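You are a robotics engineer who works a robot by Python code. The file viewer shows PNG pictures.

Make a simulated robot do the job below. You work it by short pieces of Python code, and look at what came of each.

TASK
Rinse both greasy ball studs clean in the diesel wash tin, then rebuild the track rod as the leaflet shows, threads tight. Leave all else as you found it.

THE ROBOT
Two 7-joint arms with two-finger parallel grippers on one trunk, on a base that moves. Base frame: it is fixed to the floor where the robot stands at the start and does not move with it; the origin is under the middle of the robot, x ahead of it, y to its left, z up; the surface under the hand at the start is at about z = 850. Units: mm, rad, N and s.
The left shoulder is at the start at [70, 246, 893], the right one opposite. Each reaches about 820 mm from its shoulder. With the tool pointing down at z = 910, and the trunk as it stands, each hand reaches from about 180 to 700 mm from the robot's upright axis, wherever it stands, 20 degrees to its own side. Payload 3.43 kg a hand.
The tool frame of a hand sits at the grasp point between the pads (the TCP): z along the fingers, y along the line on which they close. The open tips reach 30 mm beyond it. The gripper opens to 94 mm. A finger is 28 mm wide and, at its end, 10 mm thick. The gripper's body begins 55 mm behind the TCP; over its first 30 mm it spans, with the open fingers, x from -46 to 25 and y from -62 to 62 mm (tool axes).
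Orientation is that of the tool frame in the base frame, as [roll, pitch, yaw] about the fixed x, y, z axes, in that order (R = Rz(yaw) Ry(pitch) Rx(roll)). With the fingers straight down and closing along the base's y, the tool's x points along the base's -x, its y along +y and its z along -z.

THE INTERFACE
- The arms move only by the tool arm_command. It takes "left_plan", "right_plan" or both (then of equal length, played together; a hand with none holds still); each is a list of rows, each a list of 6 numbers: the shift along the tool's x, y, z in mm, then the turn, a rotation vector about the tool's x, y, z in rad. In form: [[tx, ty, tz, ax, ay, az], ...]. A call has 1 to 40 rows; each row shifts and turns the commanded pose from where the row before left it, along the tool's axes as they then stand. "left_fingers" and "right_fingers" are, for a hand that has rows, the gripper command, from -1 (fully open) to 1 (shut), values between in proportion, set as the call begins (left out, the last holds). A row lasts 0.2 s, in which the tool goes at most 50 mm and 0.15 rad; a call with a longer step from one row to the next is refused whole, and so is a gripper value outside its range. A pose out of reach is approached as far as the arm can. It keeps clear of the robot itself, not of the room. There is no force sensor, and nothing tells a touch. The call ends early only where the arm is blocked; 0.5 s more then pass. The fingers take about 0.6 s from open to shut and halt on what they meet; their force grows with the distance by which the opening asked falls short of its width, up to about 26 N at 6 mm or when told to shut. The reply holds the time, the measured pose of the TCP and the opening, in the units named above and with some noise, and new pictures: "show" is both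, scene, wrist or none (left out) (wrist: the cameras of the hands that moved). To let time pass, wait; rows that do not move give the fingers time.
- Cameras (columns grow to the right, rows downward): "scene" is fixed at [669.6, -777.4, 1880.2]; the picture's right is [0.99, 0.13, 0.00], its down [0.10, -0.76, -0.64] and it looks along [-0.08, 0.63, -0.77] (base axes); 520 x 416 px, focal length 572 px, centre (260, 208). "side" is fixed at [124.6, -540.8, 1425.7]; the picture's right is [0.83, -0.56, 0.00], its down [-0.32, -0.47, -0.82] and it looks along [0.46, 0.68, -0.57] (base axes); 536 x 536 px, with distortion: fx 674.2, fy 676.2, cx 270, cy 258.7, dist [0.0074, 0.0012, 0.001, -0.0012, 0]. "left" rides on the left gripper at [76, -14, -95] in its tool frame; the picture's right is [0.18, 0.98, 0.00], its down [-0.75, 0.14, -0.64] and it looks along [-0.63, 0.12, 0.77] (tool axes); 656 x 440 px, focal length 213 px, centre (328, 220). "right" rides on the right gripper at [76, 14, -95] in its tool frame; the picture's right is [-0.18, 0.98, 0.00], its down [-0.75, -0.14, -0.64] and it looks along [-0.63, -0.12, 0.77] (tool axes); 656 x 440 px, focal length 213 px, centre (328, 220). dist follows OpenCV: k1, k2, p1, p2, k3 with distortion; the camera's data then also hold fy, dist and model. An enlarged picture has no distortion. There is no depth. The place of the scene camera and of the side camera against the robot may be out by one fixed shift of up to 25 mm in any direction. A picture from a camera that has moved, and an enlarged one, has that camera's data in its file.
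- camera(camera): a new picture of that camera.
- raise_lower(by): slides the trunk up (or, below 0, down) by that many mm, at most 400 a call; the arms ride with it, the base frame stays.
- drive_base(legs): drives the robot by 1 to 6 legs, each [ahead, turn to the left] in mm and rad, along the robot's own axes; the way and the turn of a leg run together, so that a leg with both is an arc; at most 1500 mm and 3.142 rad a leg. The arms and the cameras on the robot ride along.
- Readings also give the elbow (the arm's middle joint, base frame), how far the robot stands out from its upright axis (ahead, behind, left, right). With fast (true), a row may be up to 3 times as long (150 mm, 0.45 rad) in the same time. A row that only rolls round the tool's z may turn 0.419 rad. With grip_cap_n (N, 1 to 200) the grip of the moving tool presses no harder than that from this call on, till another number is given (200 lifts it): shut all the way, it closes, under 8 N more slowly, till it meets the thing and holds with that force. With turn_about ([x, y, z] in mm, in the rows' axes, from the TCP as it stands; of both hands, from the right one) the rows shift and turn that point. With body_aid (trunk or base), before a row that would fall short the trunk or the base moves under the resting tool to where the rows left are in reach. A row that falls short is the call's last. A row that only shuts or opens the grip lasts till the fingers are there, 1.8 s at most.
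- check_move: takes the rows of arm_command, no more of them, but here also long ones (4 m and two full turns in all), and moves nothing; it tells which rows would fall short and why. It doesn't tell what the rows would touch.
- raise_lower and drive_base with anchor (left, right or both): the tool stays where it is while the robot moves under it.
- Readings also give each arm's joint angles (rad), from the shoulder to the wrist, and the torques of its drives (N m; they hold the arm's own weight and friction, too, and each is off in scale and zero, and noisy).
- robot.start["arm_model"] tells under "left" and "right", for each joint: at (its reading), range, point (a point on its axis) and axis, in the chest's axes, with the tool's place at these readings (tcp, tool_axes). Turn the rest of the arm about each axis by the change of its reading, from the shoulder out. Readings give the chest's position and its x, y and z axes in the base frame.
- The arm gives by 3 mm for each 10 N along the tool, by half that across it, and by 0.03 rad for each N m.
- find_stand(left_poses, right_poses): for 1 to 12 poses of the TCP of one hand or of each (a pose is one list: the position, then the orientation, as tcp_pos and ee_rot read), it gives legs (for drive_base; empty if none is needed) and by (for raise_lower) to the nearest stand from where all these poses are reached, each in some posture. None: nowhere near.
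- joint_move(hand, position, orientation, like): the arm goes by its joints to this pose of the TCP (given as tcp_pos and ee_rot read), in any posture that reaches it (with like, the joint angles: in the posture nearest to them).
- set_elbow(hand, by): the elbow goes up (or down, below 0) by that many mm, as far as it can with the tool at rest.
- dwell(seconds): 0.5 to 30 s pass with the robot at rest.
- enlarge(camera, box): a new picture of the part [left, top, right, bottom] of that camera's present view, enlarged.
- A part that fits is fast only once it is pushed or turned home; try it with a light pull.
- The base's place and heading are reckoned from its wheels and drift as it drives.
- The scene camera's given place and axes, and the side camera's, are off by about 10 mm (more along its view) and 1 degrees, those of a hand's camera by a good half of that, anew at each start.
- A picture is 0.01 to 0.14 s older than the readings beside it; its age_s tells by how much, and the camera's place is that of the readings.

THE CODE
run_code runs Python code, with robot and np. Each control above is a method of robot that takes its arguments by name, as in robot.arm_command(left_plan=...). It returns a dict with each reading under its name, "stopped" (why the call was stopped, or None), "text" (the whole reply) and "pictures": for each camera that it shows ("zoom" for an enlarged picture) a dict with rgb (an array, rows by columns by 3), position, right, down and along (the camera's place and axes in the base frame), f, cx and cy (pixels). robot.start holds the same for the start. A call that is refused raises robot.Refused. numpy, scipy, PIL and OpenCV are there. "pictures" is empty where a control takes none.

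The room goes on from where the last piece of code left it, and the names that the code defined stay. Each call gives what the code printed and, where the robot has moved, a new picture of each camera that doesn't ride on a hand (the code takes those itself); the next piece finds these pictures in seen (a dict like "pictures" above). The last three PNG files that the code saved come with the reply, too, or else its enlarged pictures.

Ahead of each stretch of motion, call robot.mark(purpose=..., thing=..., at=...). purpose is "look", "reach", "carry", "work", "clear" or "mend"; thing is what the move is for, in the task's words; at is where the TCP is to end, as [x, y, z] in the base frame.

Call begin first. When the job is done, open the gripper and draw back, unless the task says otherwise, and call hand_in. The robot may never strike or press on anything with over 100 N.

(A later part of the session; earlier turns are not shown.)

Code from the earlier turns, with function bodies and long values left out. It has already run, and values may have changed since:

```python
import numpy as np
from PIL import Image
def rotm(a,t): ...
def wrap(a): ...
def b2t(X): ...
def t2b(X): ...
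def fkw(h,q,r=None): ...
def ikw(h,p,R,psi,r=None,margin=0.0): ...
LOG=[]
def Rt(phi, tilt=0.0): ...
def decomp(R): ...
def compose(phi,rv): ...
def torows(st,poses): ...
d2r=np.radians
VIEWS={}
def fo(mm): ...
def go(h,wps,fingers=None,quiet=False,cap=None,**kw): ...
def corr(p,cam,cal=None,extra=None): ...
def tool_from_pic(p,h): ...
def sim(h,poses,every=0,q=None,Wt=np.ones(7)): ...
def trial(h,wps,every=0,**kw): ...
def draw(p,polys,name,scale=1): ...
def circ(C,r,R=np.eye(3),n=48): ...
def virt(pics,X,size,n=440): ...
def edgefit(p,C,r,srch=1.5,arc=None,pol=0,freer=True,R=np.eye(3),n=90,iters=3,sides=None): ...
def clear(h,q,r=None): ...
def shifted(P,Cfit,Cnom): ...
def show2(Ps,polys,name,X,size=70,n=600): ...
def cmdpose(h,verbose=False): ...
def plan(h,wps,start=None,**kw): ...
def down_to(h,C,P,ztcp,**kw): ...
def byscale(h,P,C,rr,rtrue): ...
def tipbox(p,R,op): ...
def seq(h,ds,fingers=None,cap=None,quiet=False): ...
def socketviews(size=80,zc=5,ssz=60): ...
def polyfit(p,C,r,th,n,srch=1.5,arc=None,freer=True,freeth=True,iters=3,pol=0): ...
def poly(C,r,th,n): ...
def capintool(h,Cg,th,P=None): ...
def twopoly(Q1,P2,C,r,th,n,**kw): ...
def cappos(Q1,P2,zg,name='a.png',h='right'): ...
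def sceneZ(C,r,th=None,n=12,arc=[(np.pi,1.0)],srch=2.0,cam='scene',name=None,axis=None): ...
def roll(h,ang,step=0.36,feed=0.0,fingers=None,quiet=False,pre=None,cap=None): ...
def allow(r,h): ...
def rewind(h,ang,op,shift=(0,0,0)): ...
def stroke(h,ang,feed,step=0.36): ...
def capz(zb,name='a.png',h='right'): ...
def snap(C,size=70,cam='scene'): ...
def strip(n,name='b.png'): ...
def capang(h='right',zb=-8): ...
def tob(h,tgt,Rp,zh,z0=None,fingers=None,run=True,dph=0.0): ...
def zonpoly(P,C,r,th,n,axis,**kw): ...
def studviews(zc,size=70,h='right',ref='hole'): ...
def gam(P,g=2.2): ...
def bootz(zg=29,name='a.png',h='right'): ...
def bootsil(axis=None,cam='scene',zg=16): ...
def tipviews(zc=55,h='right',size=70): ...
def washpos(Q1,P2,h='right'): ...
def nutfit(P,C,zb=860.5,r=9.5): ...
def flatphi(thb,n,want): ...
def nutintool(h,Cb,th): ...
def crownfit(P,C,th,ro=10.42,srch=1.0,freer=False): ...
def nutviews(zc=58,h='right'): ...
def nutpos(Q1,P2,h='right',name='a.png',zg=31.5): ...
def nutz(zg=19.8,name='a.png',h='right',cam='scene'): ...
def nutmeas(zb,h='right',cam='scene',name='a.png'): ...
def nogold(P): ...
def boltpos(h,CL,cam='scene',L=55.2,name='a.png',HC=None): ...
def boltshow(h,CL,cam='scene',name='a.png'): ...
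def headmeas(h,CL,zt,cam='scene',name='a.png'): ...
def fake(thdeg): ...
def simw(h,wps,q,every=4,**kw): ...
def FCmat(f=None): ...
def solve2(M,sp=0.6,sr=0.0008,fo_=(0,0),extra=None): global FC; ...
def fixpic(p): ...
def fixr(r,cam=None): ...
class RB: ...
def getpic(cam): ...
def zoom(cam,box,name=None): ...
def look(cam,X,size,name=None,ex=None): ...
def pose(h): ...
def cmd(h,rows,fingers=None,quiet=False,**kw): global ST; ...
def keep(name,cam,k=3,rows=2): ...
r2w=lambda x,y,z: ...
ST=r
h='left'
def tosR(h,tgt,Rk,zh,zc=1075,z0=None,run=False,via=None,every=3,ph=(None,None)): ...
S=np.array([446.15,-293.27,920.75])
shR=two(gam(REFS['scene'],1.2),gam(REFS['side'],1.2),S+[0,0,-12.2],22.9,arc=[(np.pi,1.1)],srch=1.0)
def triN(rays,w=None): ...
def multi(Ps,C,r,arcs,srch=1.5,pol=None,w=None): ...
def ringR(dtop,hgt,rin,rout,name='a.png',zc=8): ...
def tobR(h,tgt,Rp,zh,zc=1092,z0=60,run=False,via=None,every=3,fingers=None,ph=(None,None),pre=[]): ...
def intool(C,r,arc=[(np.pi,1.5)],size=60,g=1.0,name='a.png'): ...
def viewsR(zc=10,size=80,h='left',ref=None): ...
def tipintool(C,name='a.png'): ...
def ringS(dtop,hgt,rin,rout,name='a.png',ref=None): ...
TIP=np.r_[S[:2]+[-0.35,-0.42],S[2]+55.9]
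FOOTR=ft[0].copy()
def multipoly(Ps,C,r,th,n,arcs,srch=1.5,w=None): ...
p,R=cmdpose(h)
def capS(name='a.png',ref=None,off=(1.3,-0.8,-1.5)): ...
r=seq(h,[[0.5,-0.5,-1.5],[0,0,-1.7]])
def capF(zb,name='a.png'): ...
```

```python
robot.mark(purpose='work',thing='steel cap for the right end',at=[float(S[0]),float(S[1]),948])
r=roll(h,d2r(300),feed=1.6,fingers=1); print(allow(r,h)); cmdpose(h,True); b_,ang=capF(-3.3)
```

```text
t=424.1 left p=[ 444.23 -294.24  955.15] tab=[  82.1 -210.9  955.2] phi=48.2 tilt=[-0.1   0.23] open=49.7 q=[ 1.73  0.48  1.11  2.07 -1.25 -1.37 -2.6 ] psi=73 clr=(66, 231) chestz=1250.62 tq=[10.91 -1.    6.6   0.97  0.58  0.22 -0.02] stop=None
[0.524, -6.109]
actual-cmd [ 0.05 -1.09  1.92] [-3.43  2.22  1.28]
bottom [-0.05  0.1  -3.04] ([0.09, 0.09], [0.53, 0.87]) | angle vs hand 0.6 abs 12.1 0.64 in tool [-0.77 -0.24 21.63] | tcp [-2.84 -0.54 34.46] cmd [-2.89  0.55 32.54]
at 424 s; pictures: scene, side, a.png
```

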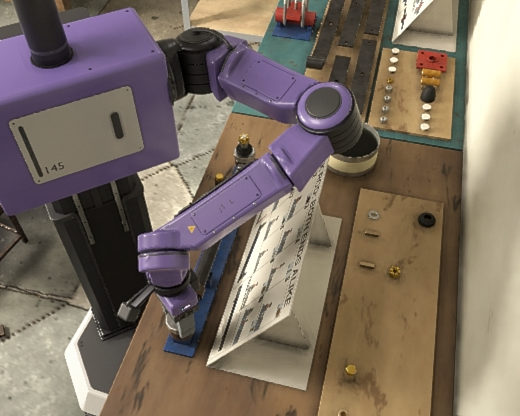

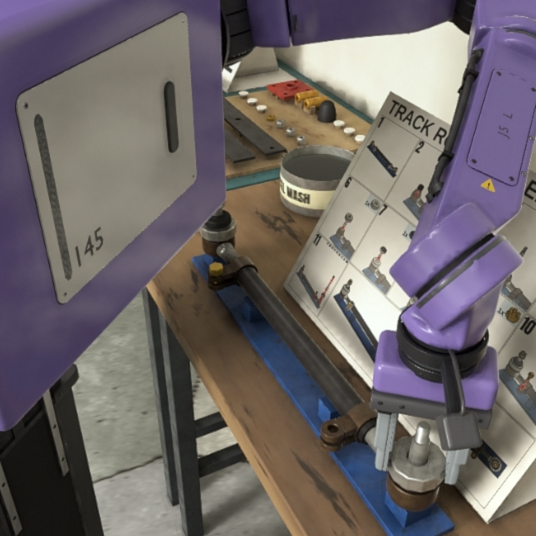

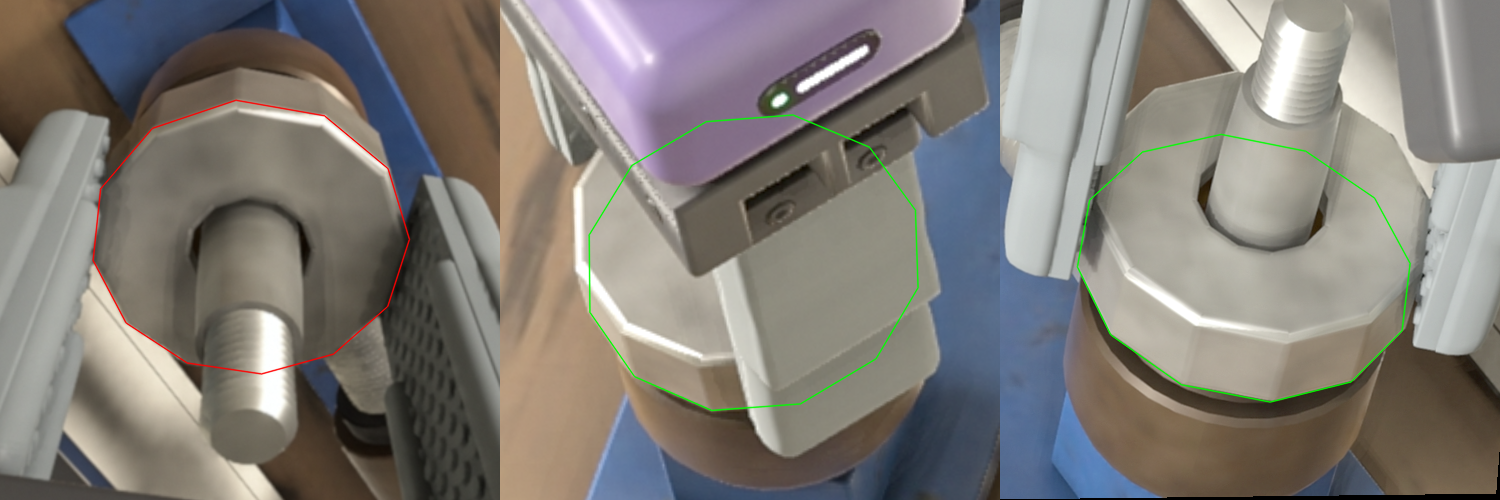

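```python
q0=np.array(LOG[-2][3]['left_joint angles']); p,R=cmdpose(h)
ps=[(p,R@rotm([0,0,1],a)) for a in np.linspace(-d2r(300),0,16)]; _=sim(h,ps,3,q=q0)
for psi in (73,80,90,100):
    for q in ikw(h,p,R,d2r(psi)):
        if q[5]<0: print(psi,q,clear(h,q))
r=rewind(h,d2r(300),62); print(allow(r,h)); b_,ang=capF(-3.2)
```

```text
sim 0 [  81. -210.  953.] psi 17 [ 2.37 -0.14  0.56  2.07 -0.61 -0.51  1.99] (83, 390) err 0.0
  sim 3 [  81. -210.  953.] psi 33 [ 2.23  0.07  0.67  2.07 -0.94 -0.72  1.26] (57, 330) err 0.0
  sim 6 [  81. -210.  953.] psi 47 [ 2.07  0.24  0.79  2.07 -1.1  -0.94  0.37] (65, 284) err 0.0
  sim 9 [  81. -210.  953.] psi 58 [ 1.94  0.35  0.91  2.07 -1.18 -1.12 -0.59] (67, 257) err 0.0
  sim 12 [  81. -210.  953.] psi 66 [ 1.82  0.42  1.01  2.07 -1.22 -1.26 -1.59] (57, 241) err 0.0
  sim 15 [  81. -210.  953.] psi 73 [ 1.72  0.48  1.11  2.07 -1.25 -1.38 -2.6 ] (65, 231) err 0.0
  worst clear [56, 231] limit margin 0.27
73 [ 1.72  0.47  1.11  2.07 -1.25 -1.37 -2.6 ] (65, 232)
80 [ 1.61  0.52  1.22  2.07 -1.28 -1.5  -2.56] (63, 225)
90 [ 1.43  0.56  1.38  2.07 -1.3  -1.67 -2.52] (21, 223)
100 [ 1.24  0.58  1.56  2.07 -1.32 -1.86 -2.48] (-21, 228)
t=427.9 left p=[ 443.99 -292.33  951.34] tab=[  81.6 -209.1  951.3] phi=-11.7 tilt=[ 0.09 -0.23] open=61.8 q=[ 2.36 -0.13  0.56  2.07 -0.63 -0.52  2.02] psi=18 clr=(84, 389) chestz=1250.72 tq=[12.41  3.95  2.4  -3.67 -0.04 -0.14  0.05] stop=None
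[5.76, -0.873]
bottom [ 0.12  0.27 -3.31] ([0.16, 0.16], [0.79, 0.76]) | angle vs hand -0.6 abs 11.2 0.84 in tool [-1.19 -0.06 18.54] | tcp [-2.62  1.19 31.4 ] cmd [-2.86  0.54 32.47]
at 428 s; pictures: scene, side, a.png
```

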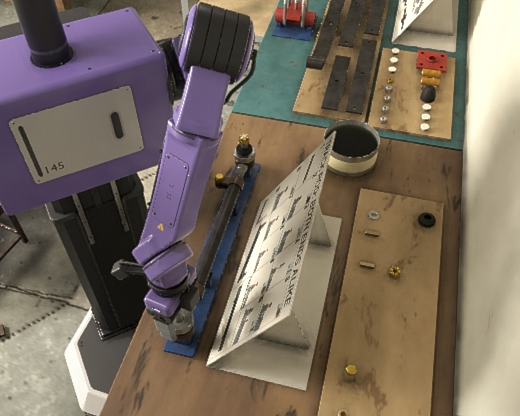

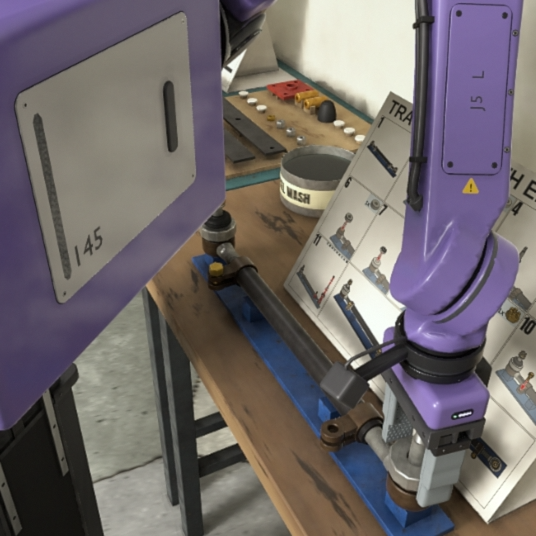

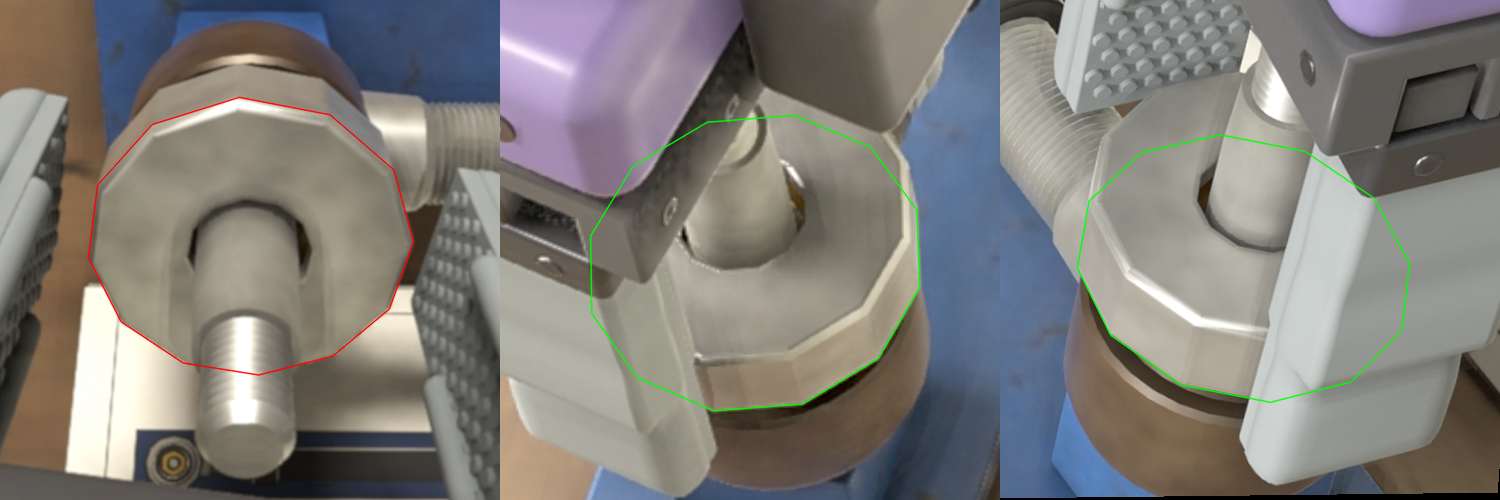

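```python
zb=b_[2]
for i in range(3):
    r=stroke(h,d2r(300),1.25); t7=r['left_joint torques'][6]
    if r['stopped'] or abs(t7)>0.25 or clear(h,np.array(r['left_joint angles']))[0]<45: break
    r=rewind(h,d2r(300),62); b_,ang=capF(zb-1.25); print('advance',round(b_[2]-zb,2)); zb=b_[2]
    if abs(ang)>4: break
```

```text
t=432.4 left p=[ 444.17 -293.03  951.15] tab=[  81.9 -209.7  951.2] phi=47.9 tilt=[0.09 0.12] open=50.4 q=[ 1.72  0.48  1.12  2.07 -1.25 -1.38 -2.6 ] psi=73 clr=(64, 231) chestz=1246.42 tq=[12.81 -0.04  7.62  0.49  0.2  -0.47 -0.03] stop=None
t=436.0 left p=[ 444.93 -291.36  952.54] tab=[  82.4 -208.   952.5] phi=-11.8 tilt=[ 0.09 -0.29] open=62.2 q=[ 2.35 -0.11  0.57  2.07 -0.68 -0.54  2.05] psi=20 clr=(83, 382) chestz=1249.32 tq=[11.6   3.74  2.71 -3.29 -0.19 -0.14 -0.01] stop=None
bottom [ 0.05  0.22 -4.43] ([0.17, 0.17], [0.79, 0.68]) | angle vs hand -0.1 abs 11.4 0.85 in tool [-0.48 -0.2  20.08] | tcp [-2.31  1.3  31.24] cmd [-2.79  0.57 31.2 ]
advance -1.12
t=440.5 left p=[ 443.88 -292.82  948.95] tab=[  81.5 -209.6  949. ] phi=48.0 tilt=[-0.04  0.17] open=49.8 q=[ 1.71  0.48  1.12  2.06 -1.26 -1.38 -2.6 ] psi=74 clr=(64, 231) chestz=1249.02 tq=[12.33 -0.44  7.8   0.81  0.11  0.08 -0.06] stop=None
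t=444.4 left p=[ 444.48 -292.64  949.55] tab=[  82.1 -209.3  949.6] phi=-11.7 tilt=[ 0.26 -0.23] open=62.2 q=[ 2.33 -0.1   0.58  2.06 -0.7  -0.55  2.08] psi=21 clr=(82, 378) chestz=1248.82 tq=[11.98  2.96  2.62 -3.71 -0.05 -0.01  0.04] stop=None
bottom [ 0.05  0.21 -5.6 ] ([0.13, 0.13], [0.76, 0.84]) | angle vs hand -0.1 abs 11.6 0.68 in tool [-0.13  0.33 19.28] | tcp [-2.55  0.55 29.39] cmd [-2.75  0.56 29.87]
advance -1.17
t=448.9 left p=[ 443.94 -294.03  948.85] tab=[  81.7 -210.8  948.8] phi=48.3 tilt=[0.03 0.06] open=50.3 q=[ 1.7   0.48  1.12  2.06 -1.26 -1.39 -2.6 ] psi=74 clr=(62, 230) chestz=1248.72 tq=[13.8  -1.55  8.5   0.69  0.18 -0.05 -0.03] stop=None
t=452.7 left p=[ 443.19 -292.6   948.84] tab=[  80.8 -209.4  948.8] phi=-11.3 tilt=[ 0.09 -0.29] open=62.0 q=[ 2.32 -0.08  0.58  2.06 -0.74 -0.56  2.12] psi=22 clr=(81, 373) chestz=1249.22 tq=[12.03  3.55  3.32 -3.49 -0.19 -0.13 -0.04] stop=None
bottom [ 0.02  0.17 -6.83] ([0.16, 0.16], [0.76, 0.82]) | angle vs hand -0.5 abs 11.5 0.78 in tool [-0.04  0.11 19.76] | tcp [-2.58  0.18 28.31] cmd [-2.71  0.47 28.58]
advance -1.22
at 453 s; pictures: scene, side, a.png
```

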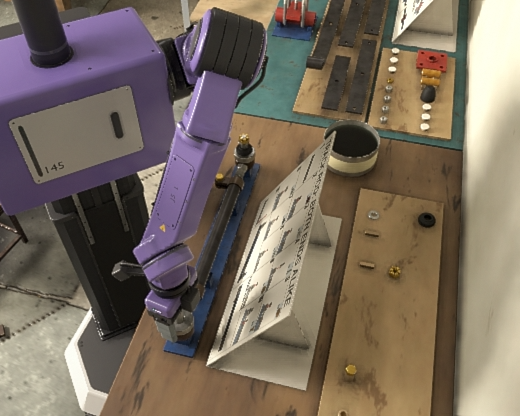

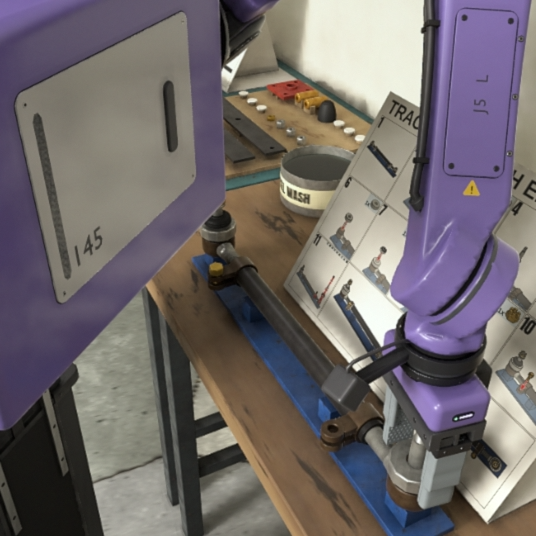

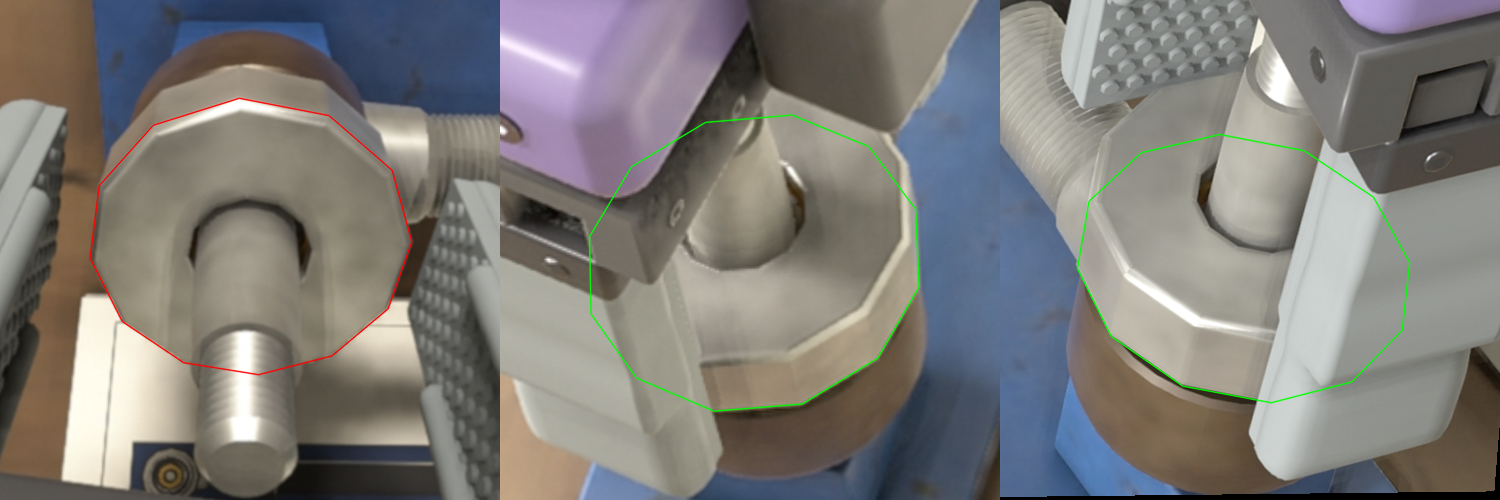

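```python
r=stroke(h,d2r(252),1.0); cmdpose(h,True)
def capF2(zb,name='a.png'):
    p,R=pose(h); Ps=[gam(look(c,S+[0,0,zb+6],75),1.1) for c in ('scene','side')]
    Q=look(h,S+[0,0,zb+8],100); pp,Rr=tool_from_pic(Q['raw'],h); t0=decomp(Rr)[0]
    f=max((polyfit(Q,pp+Rr@[0.4,-0.4,19.8],24.8,t0+da,12,arc=[(1.9,1.0),(-1.9,1.0),(np.pi,0.4)],srch=2.0) for da in np.radians([0,7.5,15,22.5])),key=lambda a:a[3]); th=f[2]
    b=max((multipoly(Ps,S+[0,0,zb+dz],24.8,th,12,[[(np.pi,1.0)]]*2,1.0) for dz in (-1,0,1)),key=lambda a:sum(a[2])-2*sum(a[1]))
    ang=round(np.degrees((f[2]-t0+np.pi/12)%(np.pi/6)-np.pi/12),1)
    print('bottom',b[0]-S,b[1:],'| angle vs hand',ang,'abs',round(np.degrees(f[2])%30,1),round(f[3],2),'| tcp',p-S,'cmd',cmdpose(h)[0]-S)
    ims=[draw(virt([Q],f[0],80,500),[(poly(*f[:3],12),(255,0,0))],'tmp.jpg')]+[draw(virt([P],S+[0,0,zb+4],75,500),[(poly(b[0],24.8,th,12),(0,255,0))],'tmp.jpg') for P in Ps]
    Image.fromarray(np.hstack(ims)).save(name); return b[0]-S,ang
b_,ang=capF2(-7.9)
```

```text
t=456.8 left p=[ 445.08 -292.76  947.85] tab=[  82.7 -209.4  947.8] phi=96.2 tilt=[0.09 0.35] open=50.2 q=[ 1.76  0.45  1.06  2.06 -1.26 -1.31 -1.78] psi=70 clr=(53, 235) chestz=1250.42 tq=[12.34 -0.71  8.24 -0.21  0.   -0.04 -0.05] stop=None
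actual-cmd [ 1.34 -0.01 -0.03] [-5.27  2.83  2.64]
bottom [ 0.18 -0.02 -7.69] ([0.03, 0.03], [0.84, 0.71]) | angle vs hand -0.8 abs 28.9 0.72 | tcp [-1.33  0.46 27.56] cmd [-2.67  0.46 27.59]
at 457 s; pictures: scene, side, a.png
```

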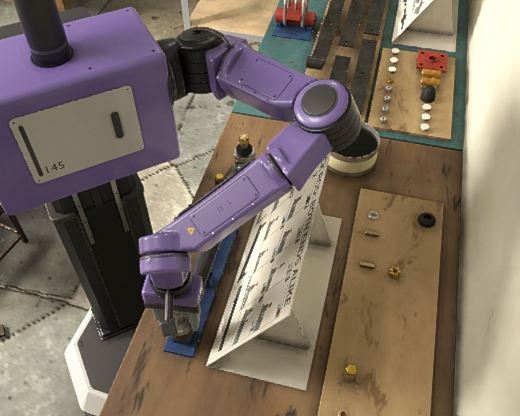

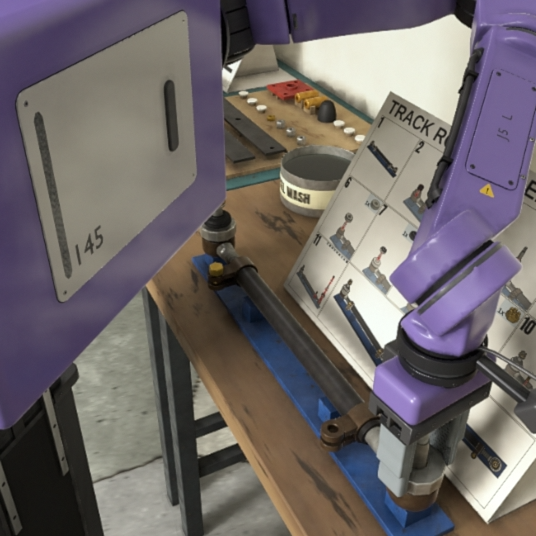

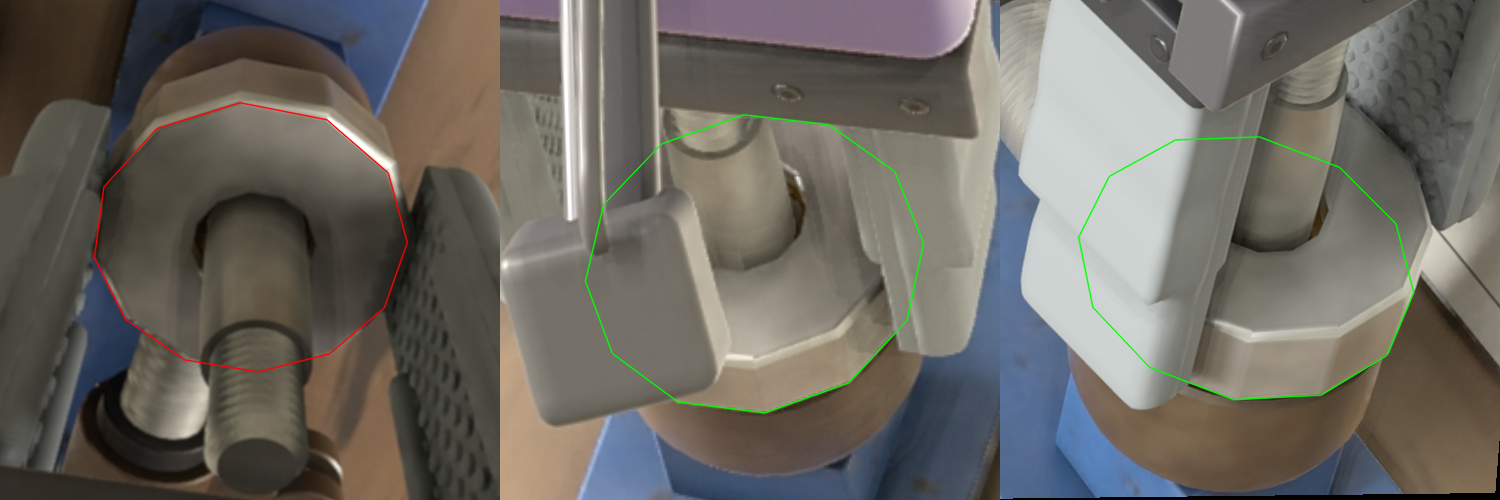

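```python
r=roll(h,d2r(35),step=0.2,fingers=1); cmdpose(h,True); b_,ang=capF2(-7.9); print(allow(r,h))
```

```text
t=458.3 left p=[ 444.08 -292.93  947.55] tab=[  81.8 -209.7  947.6] phi=61.7 tilt=[-0.15  0.  ] open=51.8 q=[ 1.71  0.48  1.11  2.06 -1.26 -1.37 -2.36] psi=73 clr=(56, 231) chestz=1248.12 tq=[13.01 -1.12  8.68  1.17  0.17  0.15 -0.27] stop=None
actual-cmd [ 0.9   0.68 -0.96] [-0.24 -1.22 11.17]
bottom [ 0.05  0.05 -7.79] ([0.09, 0.09], [0.74, 1.0]) | angle vs hand -12.1 abs 13.0 0.59 | tcp [-1.74  1.11 26.61] cmd [-2.64  0.43 27.57]
[0.698, -6.283]
at 458 s; pictures: scene, side, a.png
```

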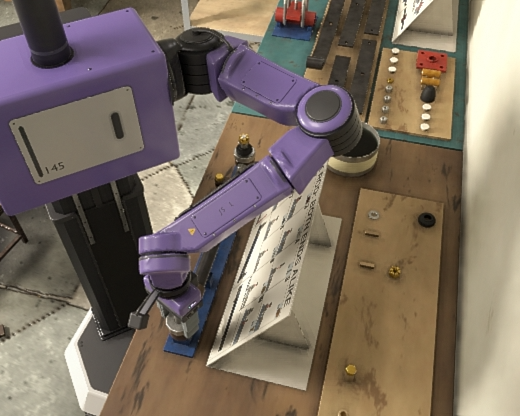

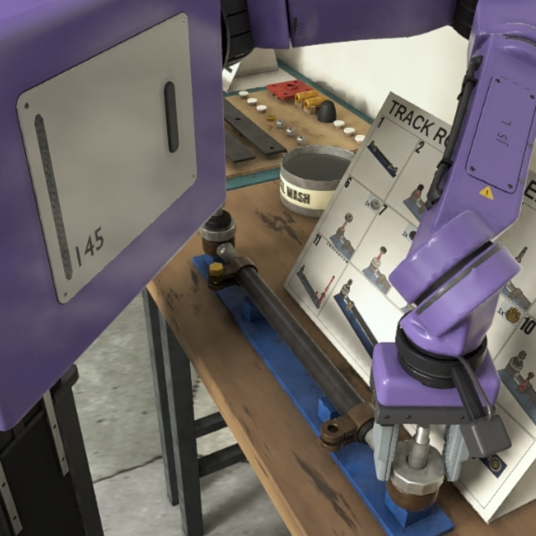

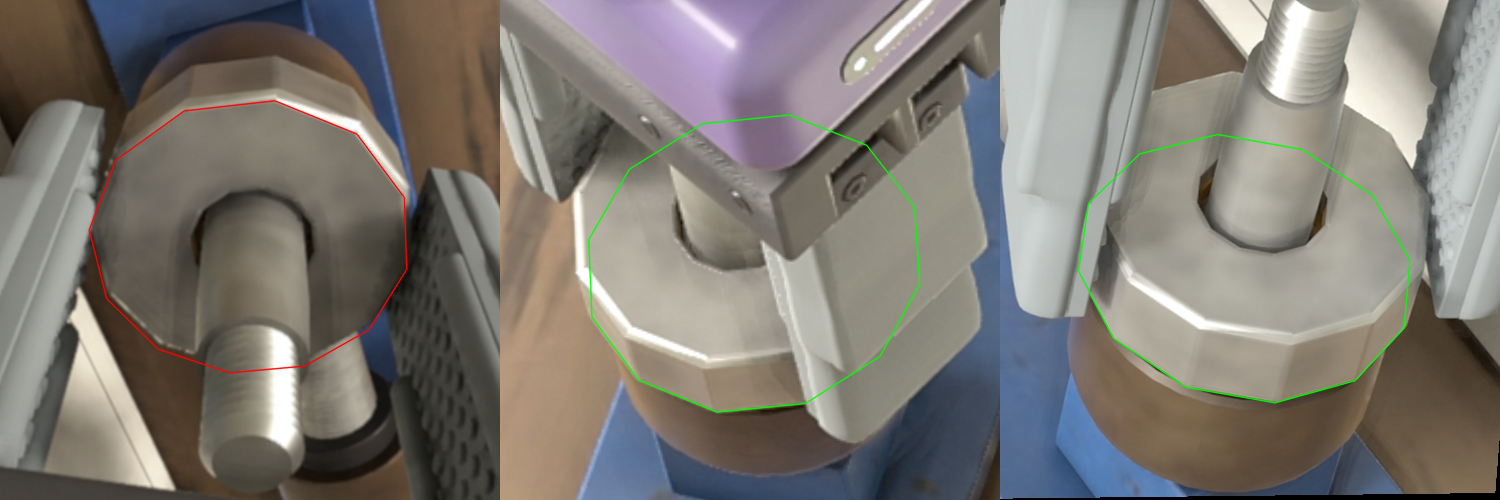

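```python
r=roll(h,d2r(18),step=0.2,fingers=1); cmdpose(h,True); b_,ang=capF2(-7.9); print(allow(r,h))
```

```text
t=459.5 left p=[ 443.67 -293.12  947.85] tab=[  81.4 -209.9  947.8] phi=43.8 tilt=[-0.1  -0.11] open=51.1 q=[ 1.69  0.49  1.14  2.06 -1.26 -1.41 -2.66] psi=75 clr=(62, 229) chestz=1247.62 tq=[12.51 -1.39  8.69  1.35  0.22 -0.13 -0.57] stop=None
actual-cmd [ 0.8  -0.41  0.19] [ 0.58 -3.   14.83]
bottom [ 0.01 -0.   -7.69] ([0.08, 0.08], [0.47, 1.0]) | angle vs hand 5.9 abs 13.3 0.65 | tcp [-1.82 -0.03 27.74] cmd [-2.62  0.38 27.55]
[0.349, -6.283]
at 459 s; pictures: scene, side, a.png
```

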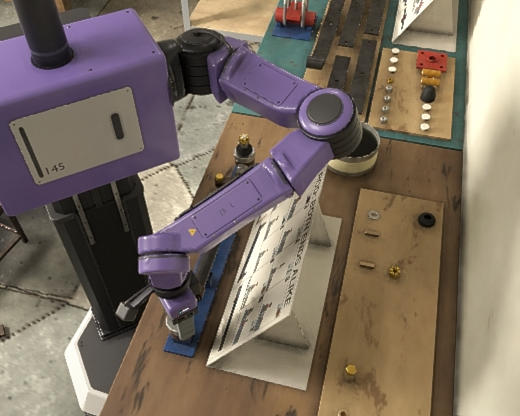

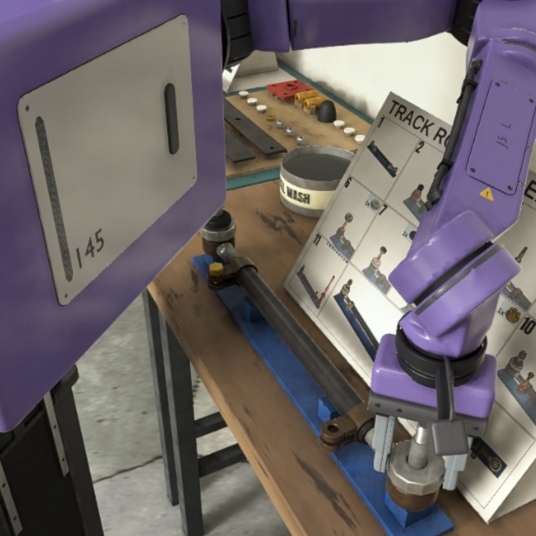

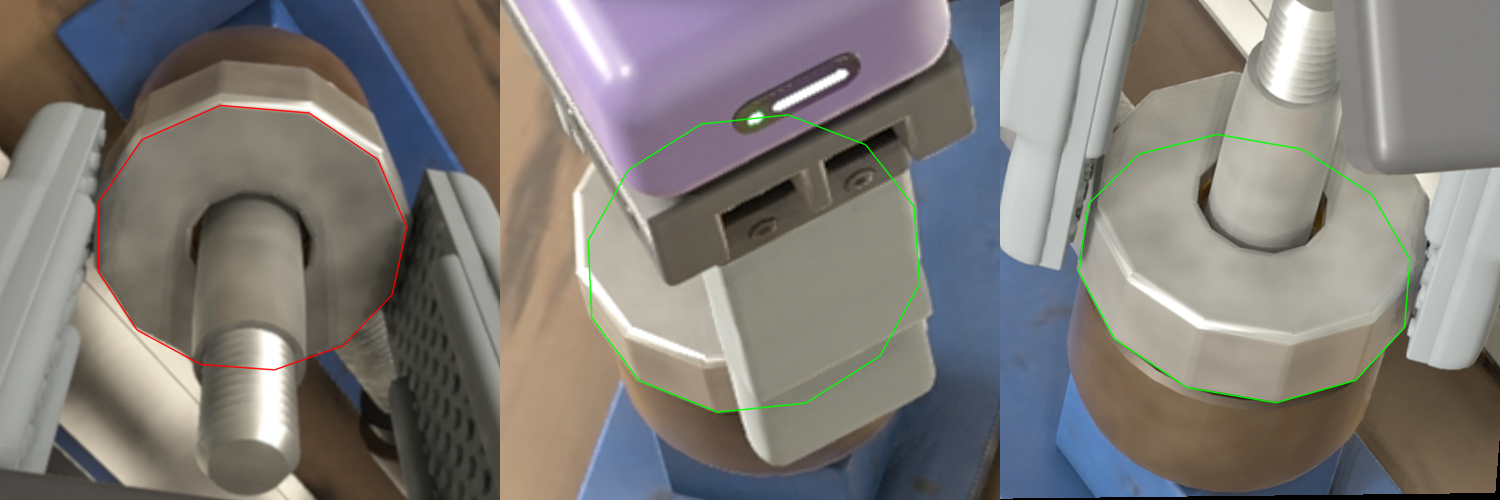

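```python
BT=np.array([937.5,53,866.]); P=look('scene',BT,70)
a=edgefit(P,np.r_[BT[:2],872.3],8.5,arc=[(np.pi,1.5)],srch=2.5,freer=False); b=edgefit(P,np.r_[a[0][:2],861],20,arc=[(np.pi,1.3)],srch=2.5,freer=False); print(a,b)
show2([gam(P,1.5)],[(circ(*a[:2]),(0,255,255)),(circ(*b[:2]),(255,0,255))],'a.png',BT,70,500)
BT=np.r_[b[0][:2],873]; print(b2t(BT))
def pathW(h,pts,R1,turn,s0=0.0,s1=1.0):
    """way points with the turn spread evenly along the way"""
    p,R=cmdpose(h); P=np.array([p]+list(pts)); s=np.r_[0,np.cumsum(np.linalg.norm(np.diff(P,axis=0),axis=1))]; s=np.clip((s/s[-1]-s0)/(s1-s0),0,1)
    f0,rv0=decomp(R); f1,rv1=decomp(R1); df=wrap(f1-f0); df+=2*np.pi*np.round((turn-df)/(2*np.pi))
    return [(x,compose(f0+df*k,rv0+(rv1-rv0)*k)) for x,k in zip(P[1:],s[1:])]
p,R=cmdpose(h)
pts=[np.r_[p[:2],p[2]+90],t2b([220,-335,1094]),t2b([335,-345,1094]),t2b([440,-240,1070]),t2b([470,-20,1030]),t2b([520,165,995]),np.r_[BT[:2],960],np.r_[BT[:2],917]]
wps=pathW(h,pts,Rt(d2r(-35)),d2r(280),0,0.97); trial(h,wps,3,blend=15,w=0.147,vend=12)
```

```text
(array([938.07,  54.58, 872.3 ]), 8.5, 1.0) (array([937.82,  53.49, 861.  ]), 20, 0.7837837837837838)
[532.4  191.22 873.  ]
  sim 0 [  81. -210.  955.] psi 75 [ 1.7   0.49  1.14  2.07 -1.24 -1.42 -2.64] (67, 229) err 0.0
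  sim 3 [  82. -211. 1030.] psi 70 [ 1.9   0.52  1.19  2.12 -1.   -1.48 -2.3 ] (96, 232) err 0.0
  sim 6 [ 141. -264. 1062.] psi 67 [ 1.97  0.49  1.16  1.87 -0.84 -1.52 -2.11] (58, 239) err 0.0
  sim 9 [ 206. -323. 1088.] psi 63 [ 1.99  0.39  1.12  1.51 -0.69 -1.58 -1.92] (39, 255) err 0.0
  sim 12 [ 292. -341. 1094.] psi 60 [ 1.96  0.35  1.04  1.22 -0.6  -1.62 -1.74] (37, 225) err 0.0
  sim 15 [ 369. -311. 1086.] psi 57 [ 1.97  0.43  0.94  1.13 -0.56 -1.6  -1.51] (54, 133) err 0.0
  sim 18 [ 432. -247. 1072.] psi 55 [ 2.02  0.59  0.81  1.19 -0.57 -1.53 -1.24] (88, 69) err 0.0
  sim 21 [ 451. -160. 1056.] psi 55 [ 2.19  0.82  0.63  1.45 -0.66 -1.43 -0.88] (95, 64) err 0.0
  sim 24 [ 463.  -71. 1039.] psi 59 [ 2.42  1.04  0.4   1.64 -0.78 -1.39 -0.51] (98, 77) err 0.0
  sim 27 [ 480.   18. 1023.] psi 68 [ 2.79  1.29  0.06  1.71 -0.91 -1.47 -0.15] (118, 63) err 0.0
  sim 30 [ 504.  105. 1006.] psi 35 [ 2.88  0.94 -0.47  1.67 -0.57 -1.02 -0.28] (137, 38) err 0.0
  sim 33 [528. 181. 973.] psi 29 [ 2.86  1.   -0.64  1.54 -0.47 -0.95 -0.12] (160, 21) err 0.0
  sim 36 [532. 191. 917.] psi 29 [ 2.67  1.11 -0.53  1.44 -0.52 -0.87 -0.03] (140, 19) err 0.0
  worst clear [36, 19] limit margin 0.06
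  37 rows; every row is in reach
at 459 s; pictures: scene, side, a.png
```

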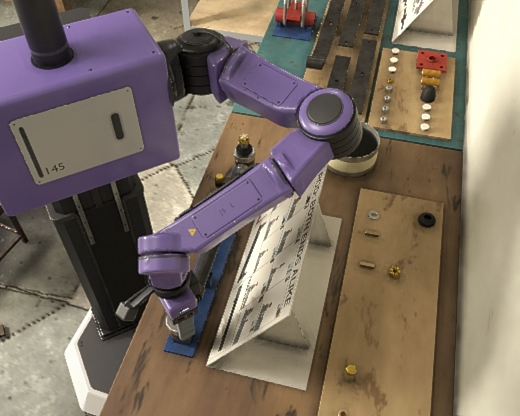

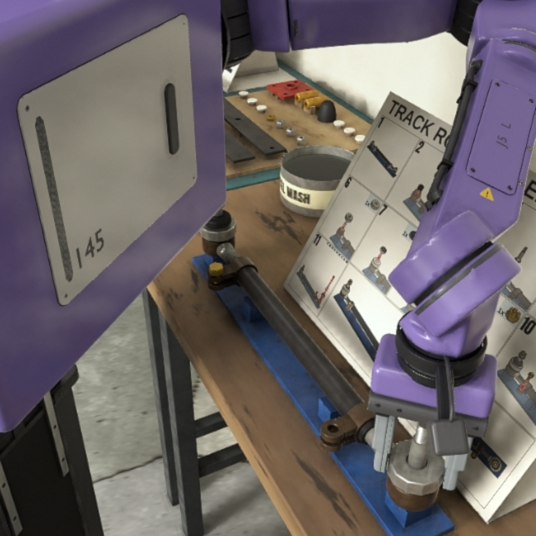

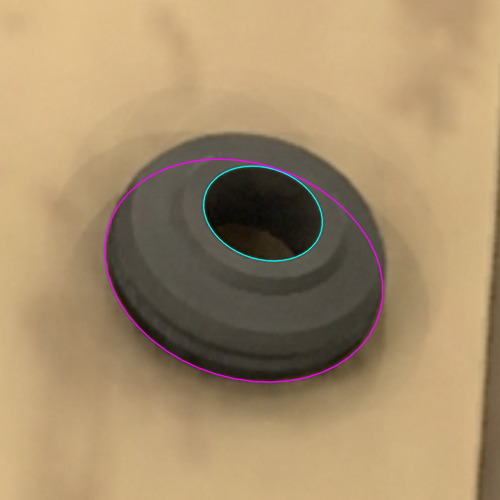

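```python
p,R,P=fkw(h,ST['left_joint angles']); ims=[]
for c in ('scene','side'):
    Pc=corr(getpic(c),c) if c=='scene' else look(c,P[5]-[0,0,40],330); V=virt([look(c,P[5]-[0,0,40],330)],P[5]-[0,0,40],320,640)
    Rv=np.c_[V['right'],V['down'],V['along']]
    ims.append(draw(V,[(circ(P[5],55,Rv),(0,255,0)),(circ(P[5],1,Rv),(0,255,0)),(circ(P[6],45),(255,255,0)),(circ(p+[0,0,55],62),(0,255,255))],'tmp.jpg'))
Image.fromarray(np.hstack(ims)).save('a.png')
Pw=corr(VIEWS['l4']['tiles'][1],'left'); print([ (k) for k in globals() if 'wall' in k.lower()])
```

```text
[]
at 459 s; pictures: a.png
```

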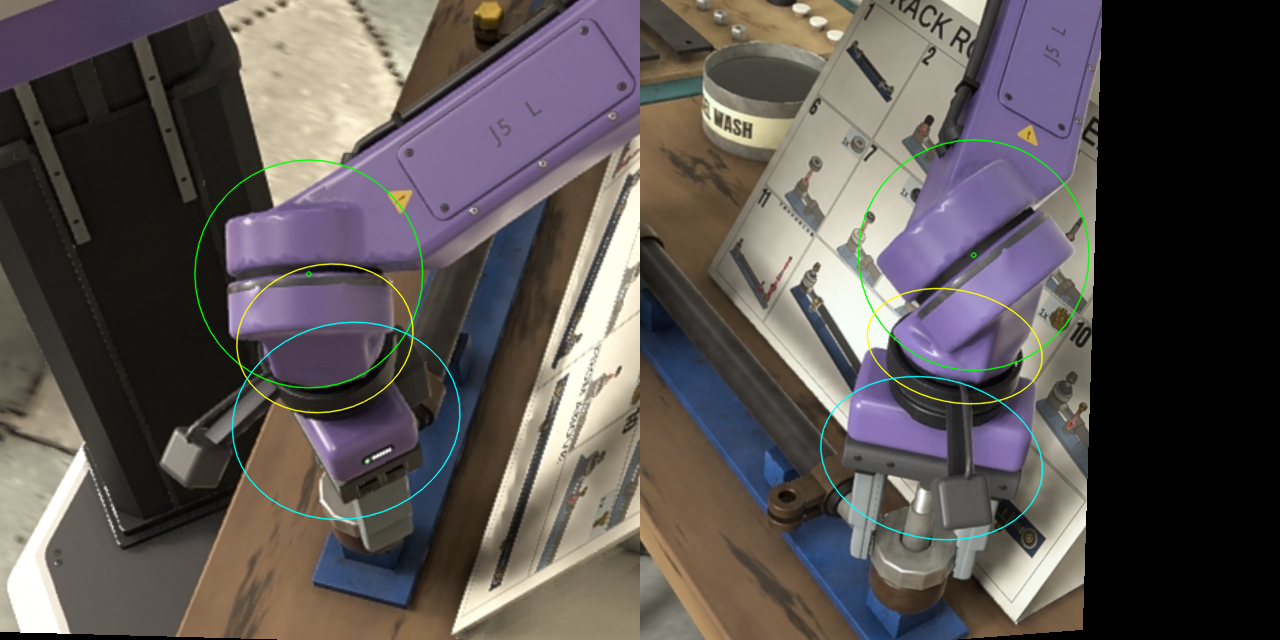

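```python
robot.mark(purpose='reach',thing='rubber boot for the right end',at=[float(BT[0]),float(BT[1]),890])
st,ps=plan(h,wps,blend=15,w=0.147,vend=12); rows=[[0]*6]+torows(st,ps); print(len(rows),np.linalg.norm(np.array(rows)[:,3:],axis=1).max())
r=cmd(h,rows,fo(61)); cmdpose(h,True)
Pf=[gam(look(c,S+[0,0,25],90),1.1) for c in ('scene','side')]
tp=multi(Pf,TIP,4.55,[None,None],1.2); ft=multi(Pf,FOOTR,5.95,[[(np.pi,1.1)]]*2,1.2,pol=[-1,-1]); THR=d2r(13.2)
cb=multipoly(Pf,S+[0,0,-7.75],24.8,THR,12,[[(np.pi,1.2)]]*2,1.0); ct=multipoly(Pf,S+[0,0,6.8],24.8,THR,12,[[(0,1.2)]]*2,1.0)
print('tip',tp[0]-S,tp[1:],'thread foot',ft[0]-S,ft[1:],'cap',cb[0]-S,cb[1:],ct[0]-S,ct[1:])
show2(Pf,[(circ(tp[0],4.55),(255,0,255)),(circ(ft[0],5.95),(0,255,255)),(poly(cb[0],24.8,THR,12),(0,255,0)),(poly(ct[0],24.8,THR,12),(255,0,0))],'b.png',S+[0,0,25],85,600)
P1=look(h,BT,75); G=gam(P1,1.8); a=max((edgefit(G,np.r_[BT[:2]+[dx,dy],872.3],8.5,arc=[(np.pi,1.5)],srch=1.2,freer=False) for dx in (-2,0) for dy in (0,2)),key=lambda a:a[2]); b=edgefit(G,np.r_[a[0][:2],861],20,arc=[(np.pi,1.2)],srch=2,freer=False); print(a[0]-BT,a[2],b[0]-BT,b[2])
draw(G,[(circ(*a[:2]),(0,255,255)),(circ(*b[:2]),(255,0,255))],'a.png')
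```

```text
38 0.14628706089535468
t=467.9 left p=[939.86  56.79 917.33] tab=[534.1 194.7 917.3] phi=-35.1 tilt=[-0.09 -0.  ] open=60.9 q=[ 2.54  1.01 -0.54  1.43 -0.3  -0.8  -0.19] psi=19 clr=(142, 18) chestz=1248.82 tq=[  8.97 -13.69   2.4   -4.97  -0.16  -0.03   0.  ] stop=None
actual-cmd [1.07 2.72 0.5 ] [-1.11  1.63 -1.47]
tip [-0.45 -0.52 56.14] ([0.04, 0.04], [0.7, 0.8]) thread foot [-0.28 -0.37 37.65] ([0.1, 0.1], [0.74, 1.0]) cap [ 0.1   0.16 -7.99] ([0.09, 0.09], [0.93, 0.87]) [-0.04  0.12  7.24] ([0.02, 0.02], [0.65, 0.85])
[ 0.05 -0.16 -0.7 ] 1.0 [ -0.23   0.07 -12.  ] 0.9705882352941176
at 468 s; pictures: scene, side, b.png, a.png
```

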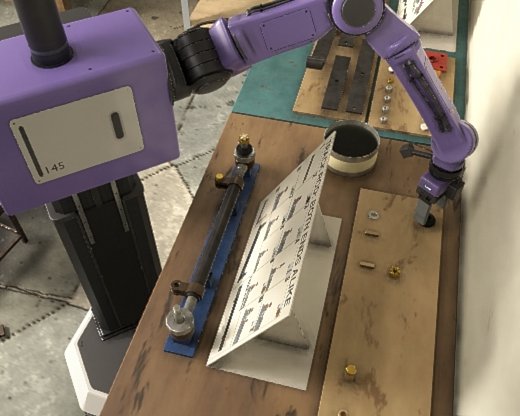

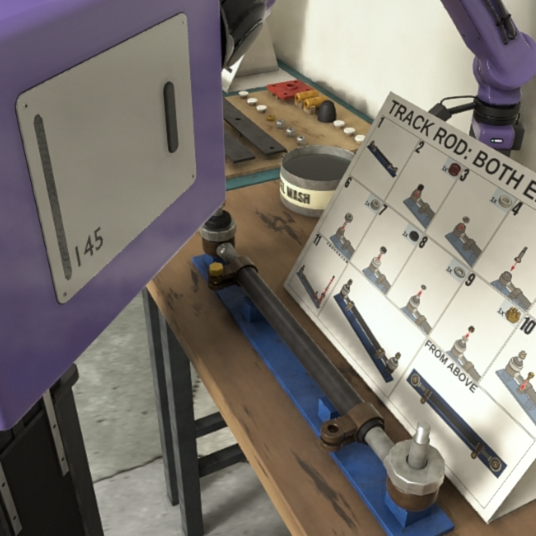

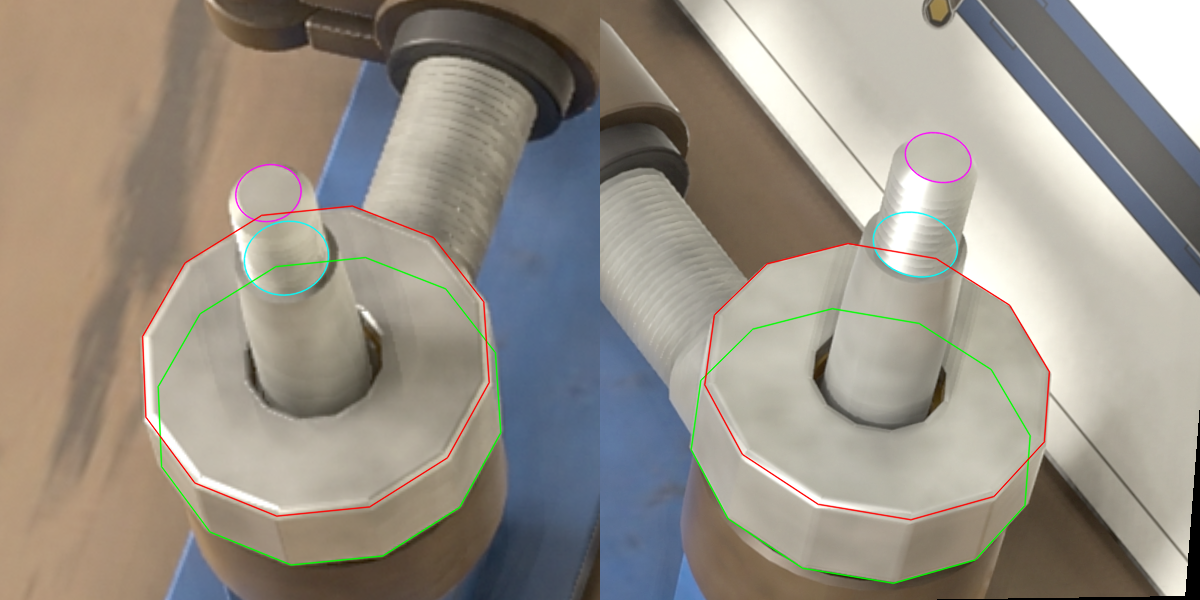

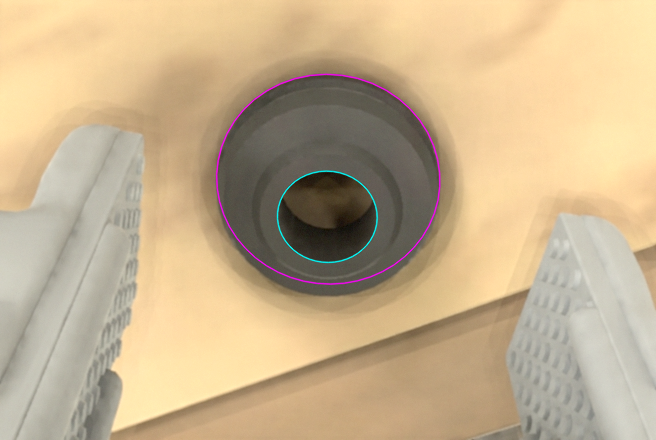

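```python
TIP=S+[-0.35,-0.42,56.0]; FOOTR=ft[0].copy(); CAPE=ct[0].copy(); CAPB=cb[0].copy()
C=np.r_[(a[0][:2]+b[0][:2])/2,867]; r=down_to(h,C,P1,890.8,fingers=fo(54)); Ch=np.r_[C[:2],872.3]; v=intool(Ch,8.5,g=1.8)
if np.abs(v[:2]).max()<2.0 and 889.5<pose(h)[0][2]<892.2:
    r=cmd(h,[[0]*6],1); v=intool(Ch,8.5,g=1.8)
```

```text
move [ -0.52  -2.56 -26.69]
t=469.3 left p=[937.86  53.65 890.83] tab=[532.4 191.4 890.8] phi=-35.1 tilt=[-0.03 -0.06] open=54.2 q=[ 2.42  1.05 -0.45  1.39 -0.32 -0.76 -0.19] psi=19 clr=(131, 18) chestz=1248.82 tq=[  8.37 -11.7    2.81  -5.24  -0.09  -0.16   0.04] stop=None
in tool [-0.23  0.52 18.15] 1.0 tcp [937.91  53.04 890.95]
t=470.3 left p=[938.15  53.44 890.53] tab=[532.7 191.2 890.5] phi=-35.1 tilt=[-0.03 -0.06] open=38.3 q=[ 2.42  1.05 -0.45  1.39 -0.32 -0.76 -0.19] psi=19 clr=(131, 18) chestz=1248.82 tq=[  8.49 -11.85   2.8   -5.1   -0.03  -0.15  -0.02] stop=None
in tool [ 0.05 -0.12 17.83] 0.98 tcp [938.05  52.86 890.55]
at 470 s; pictures: scene, side, a.png
```

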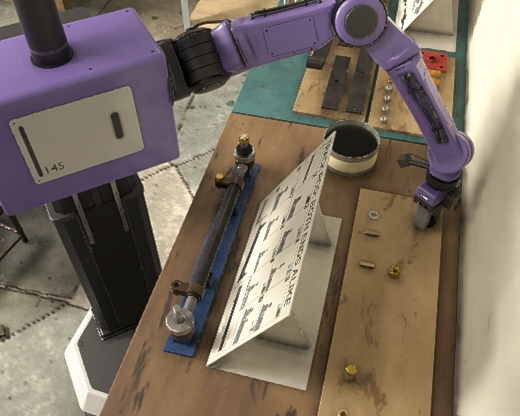

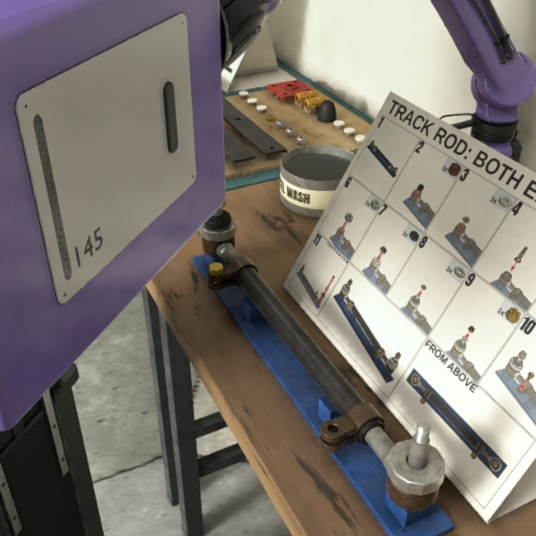

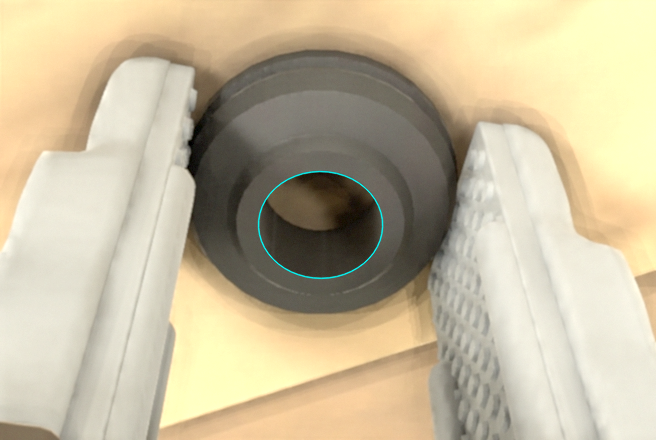

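```python
Rk=Rt(d2r(-60)); robot.mark(purpose='carry',thing='rubber boot for the right end',at=[float(S[0]),float(S[1]),959])
r=tosR(h,TIP+[-1.8,1.2,0],Rk,S[2]+97,zc=1094,z0=70,run=True,every=0)
def viewsC(zc,size=80):
    P0=look(h,S+[0,0,0],85); G=gam(P0,1.0)
    f=max((polyfit(G,CAPB+[dx,dy,0],24.8,THR,12,arc=[(np.pi,1.2)],srch=1.0,freer=False,freeth=False) for dx in(-2.5,-1.2,0) for dy in (-0.5,0.8,2,3.2)),key=lambda a:a[3]); print('ref fit',f[0]-CAPB,round(f[3],2))
    Ps=[look(c,S+[0,0,zc],size if c==h else min(size,70)) for c in (h,'scene','side')]; Ps[0]=shifted(Ps[0],f[0],CAPB); return Ps
def bootS(name='a.png'):
    p,R=pose(h); Ps=[gam(P,1.7) for P in viewsC(p[2]-S[2]-26)]; Ct=p+R@[0,-0.1,19]+[1.3,-1.3,0]
    t_=multi(Ps[:2],Ct,8.5,[[(np.pi,1.4)]]*2,2.0); b_=multi(Ps[:2],t_[0]-[0,0,11.3],20,[[(np.pi,0.8)]]*2,1.2)
    print('top',t_[0]-S,t_[1:],'bottom',b_[0]-S,b_[1:],'tcp',p-S,'cmd',cmdpose(h)[0]-S)
    show2(Ps,[(circ(TIP,4.55),(0,255,0)),(circ(t_[0],8.5),(0,255,255)),(circ(b_[0],20),(255,0,255)),(poly(CAPB,24.8,THR,12),(0,255,0))],name,b_[0],75,520); return t_[0]-S,b_[0]-S
t_,b_=bootS()
```

```text
sim 26 [  82. -209. 1018.] psi 2 [ 2.68 -0.25  0.53  2.12  0.08 -0.59  0.63] (92, 460) err 0.0
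  worst clear [36, 19] limit margin 0.15
  27 rows; every row is in reach
t=476.4 left p=[ 442.26 -290.27 1017.64] tab=[  79.6 -207.2 1017.6] phi=-59.6 tilt=[0.03 0.11] open=38.2 q=[ 2.67 -0.21  0.55  2.13  0.   -0.59  0.7 ] psi=4 clr=(93, 451) chestz=1248.92 tq=[10.84  4.58  0.43 -4.33 -0.13 -0.02 -0.02] stop=None
ref fit [-1.54  1.81  0.  ] 0.8
top [-1.34  2.5  79.32] ([0.13, 0.13], [0.88, 0.85]) bottom [-1.36  2.47 67.67] ([0.12, 0.12], [0.95, 0.95]) tcp [-3.01  3.57 97.25] cmd [-2.17  0.8  97.  ]
at 476 s; pictures: scene, side, a.png
```

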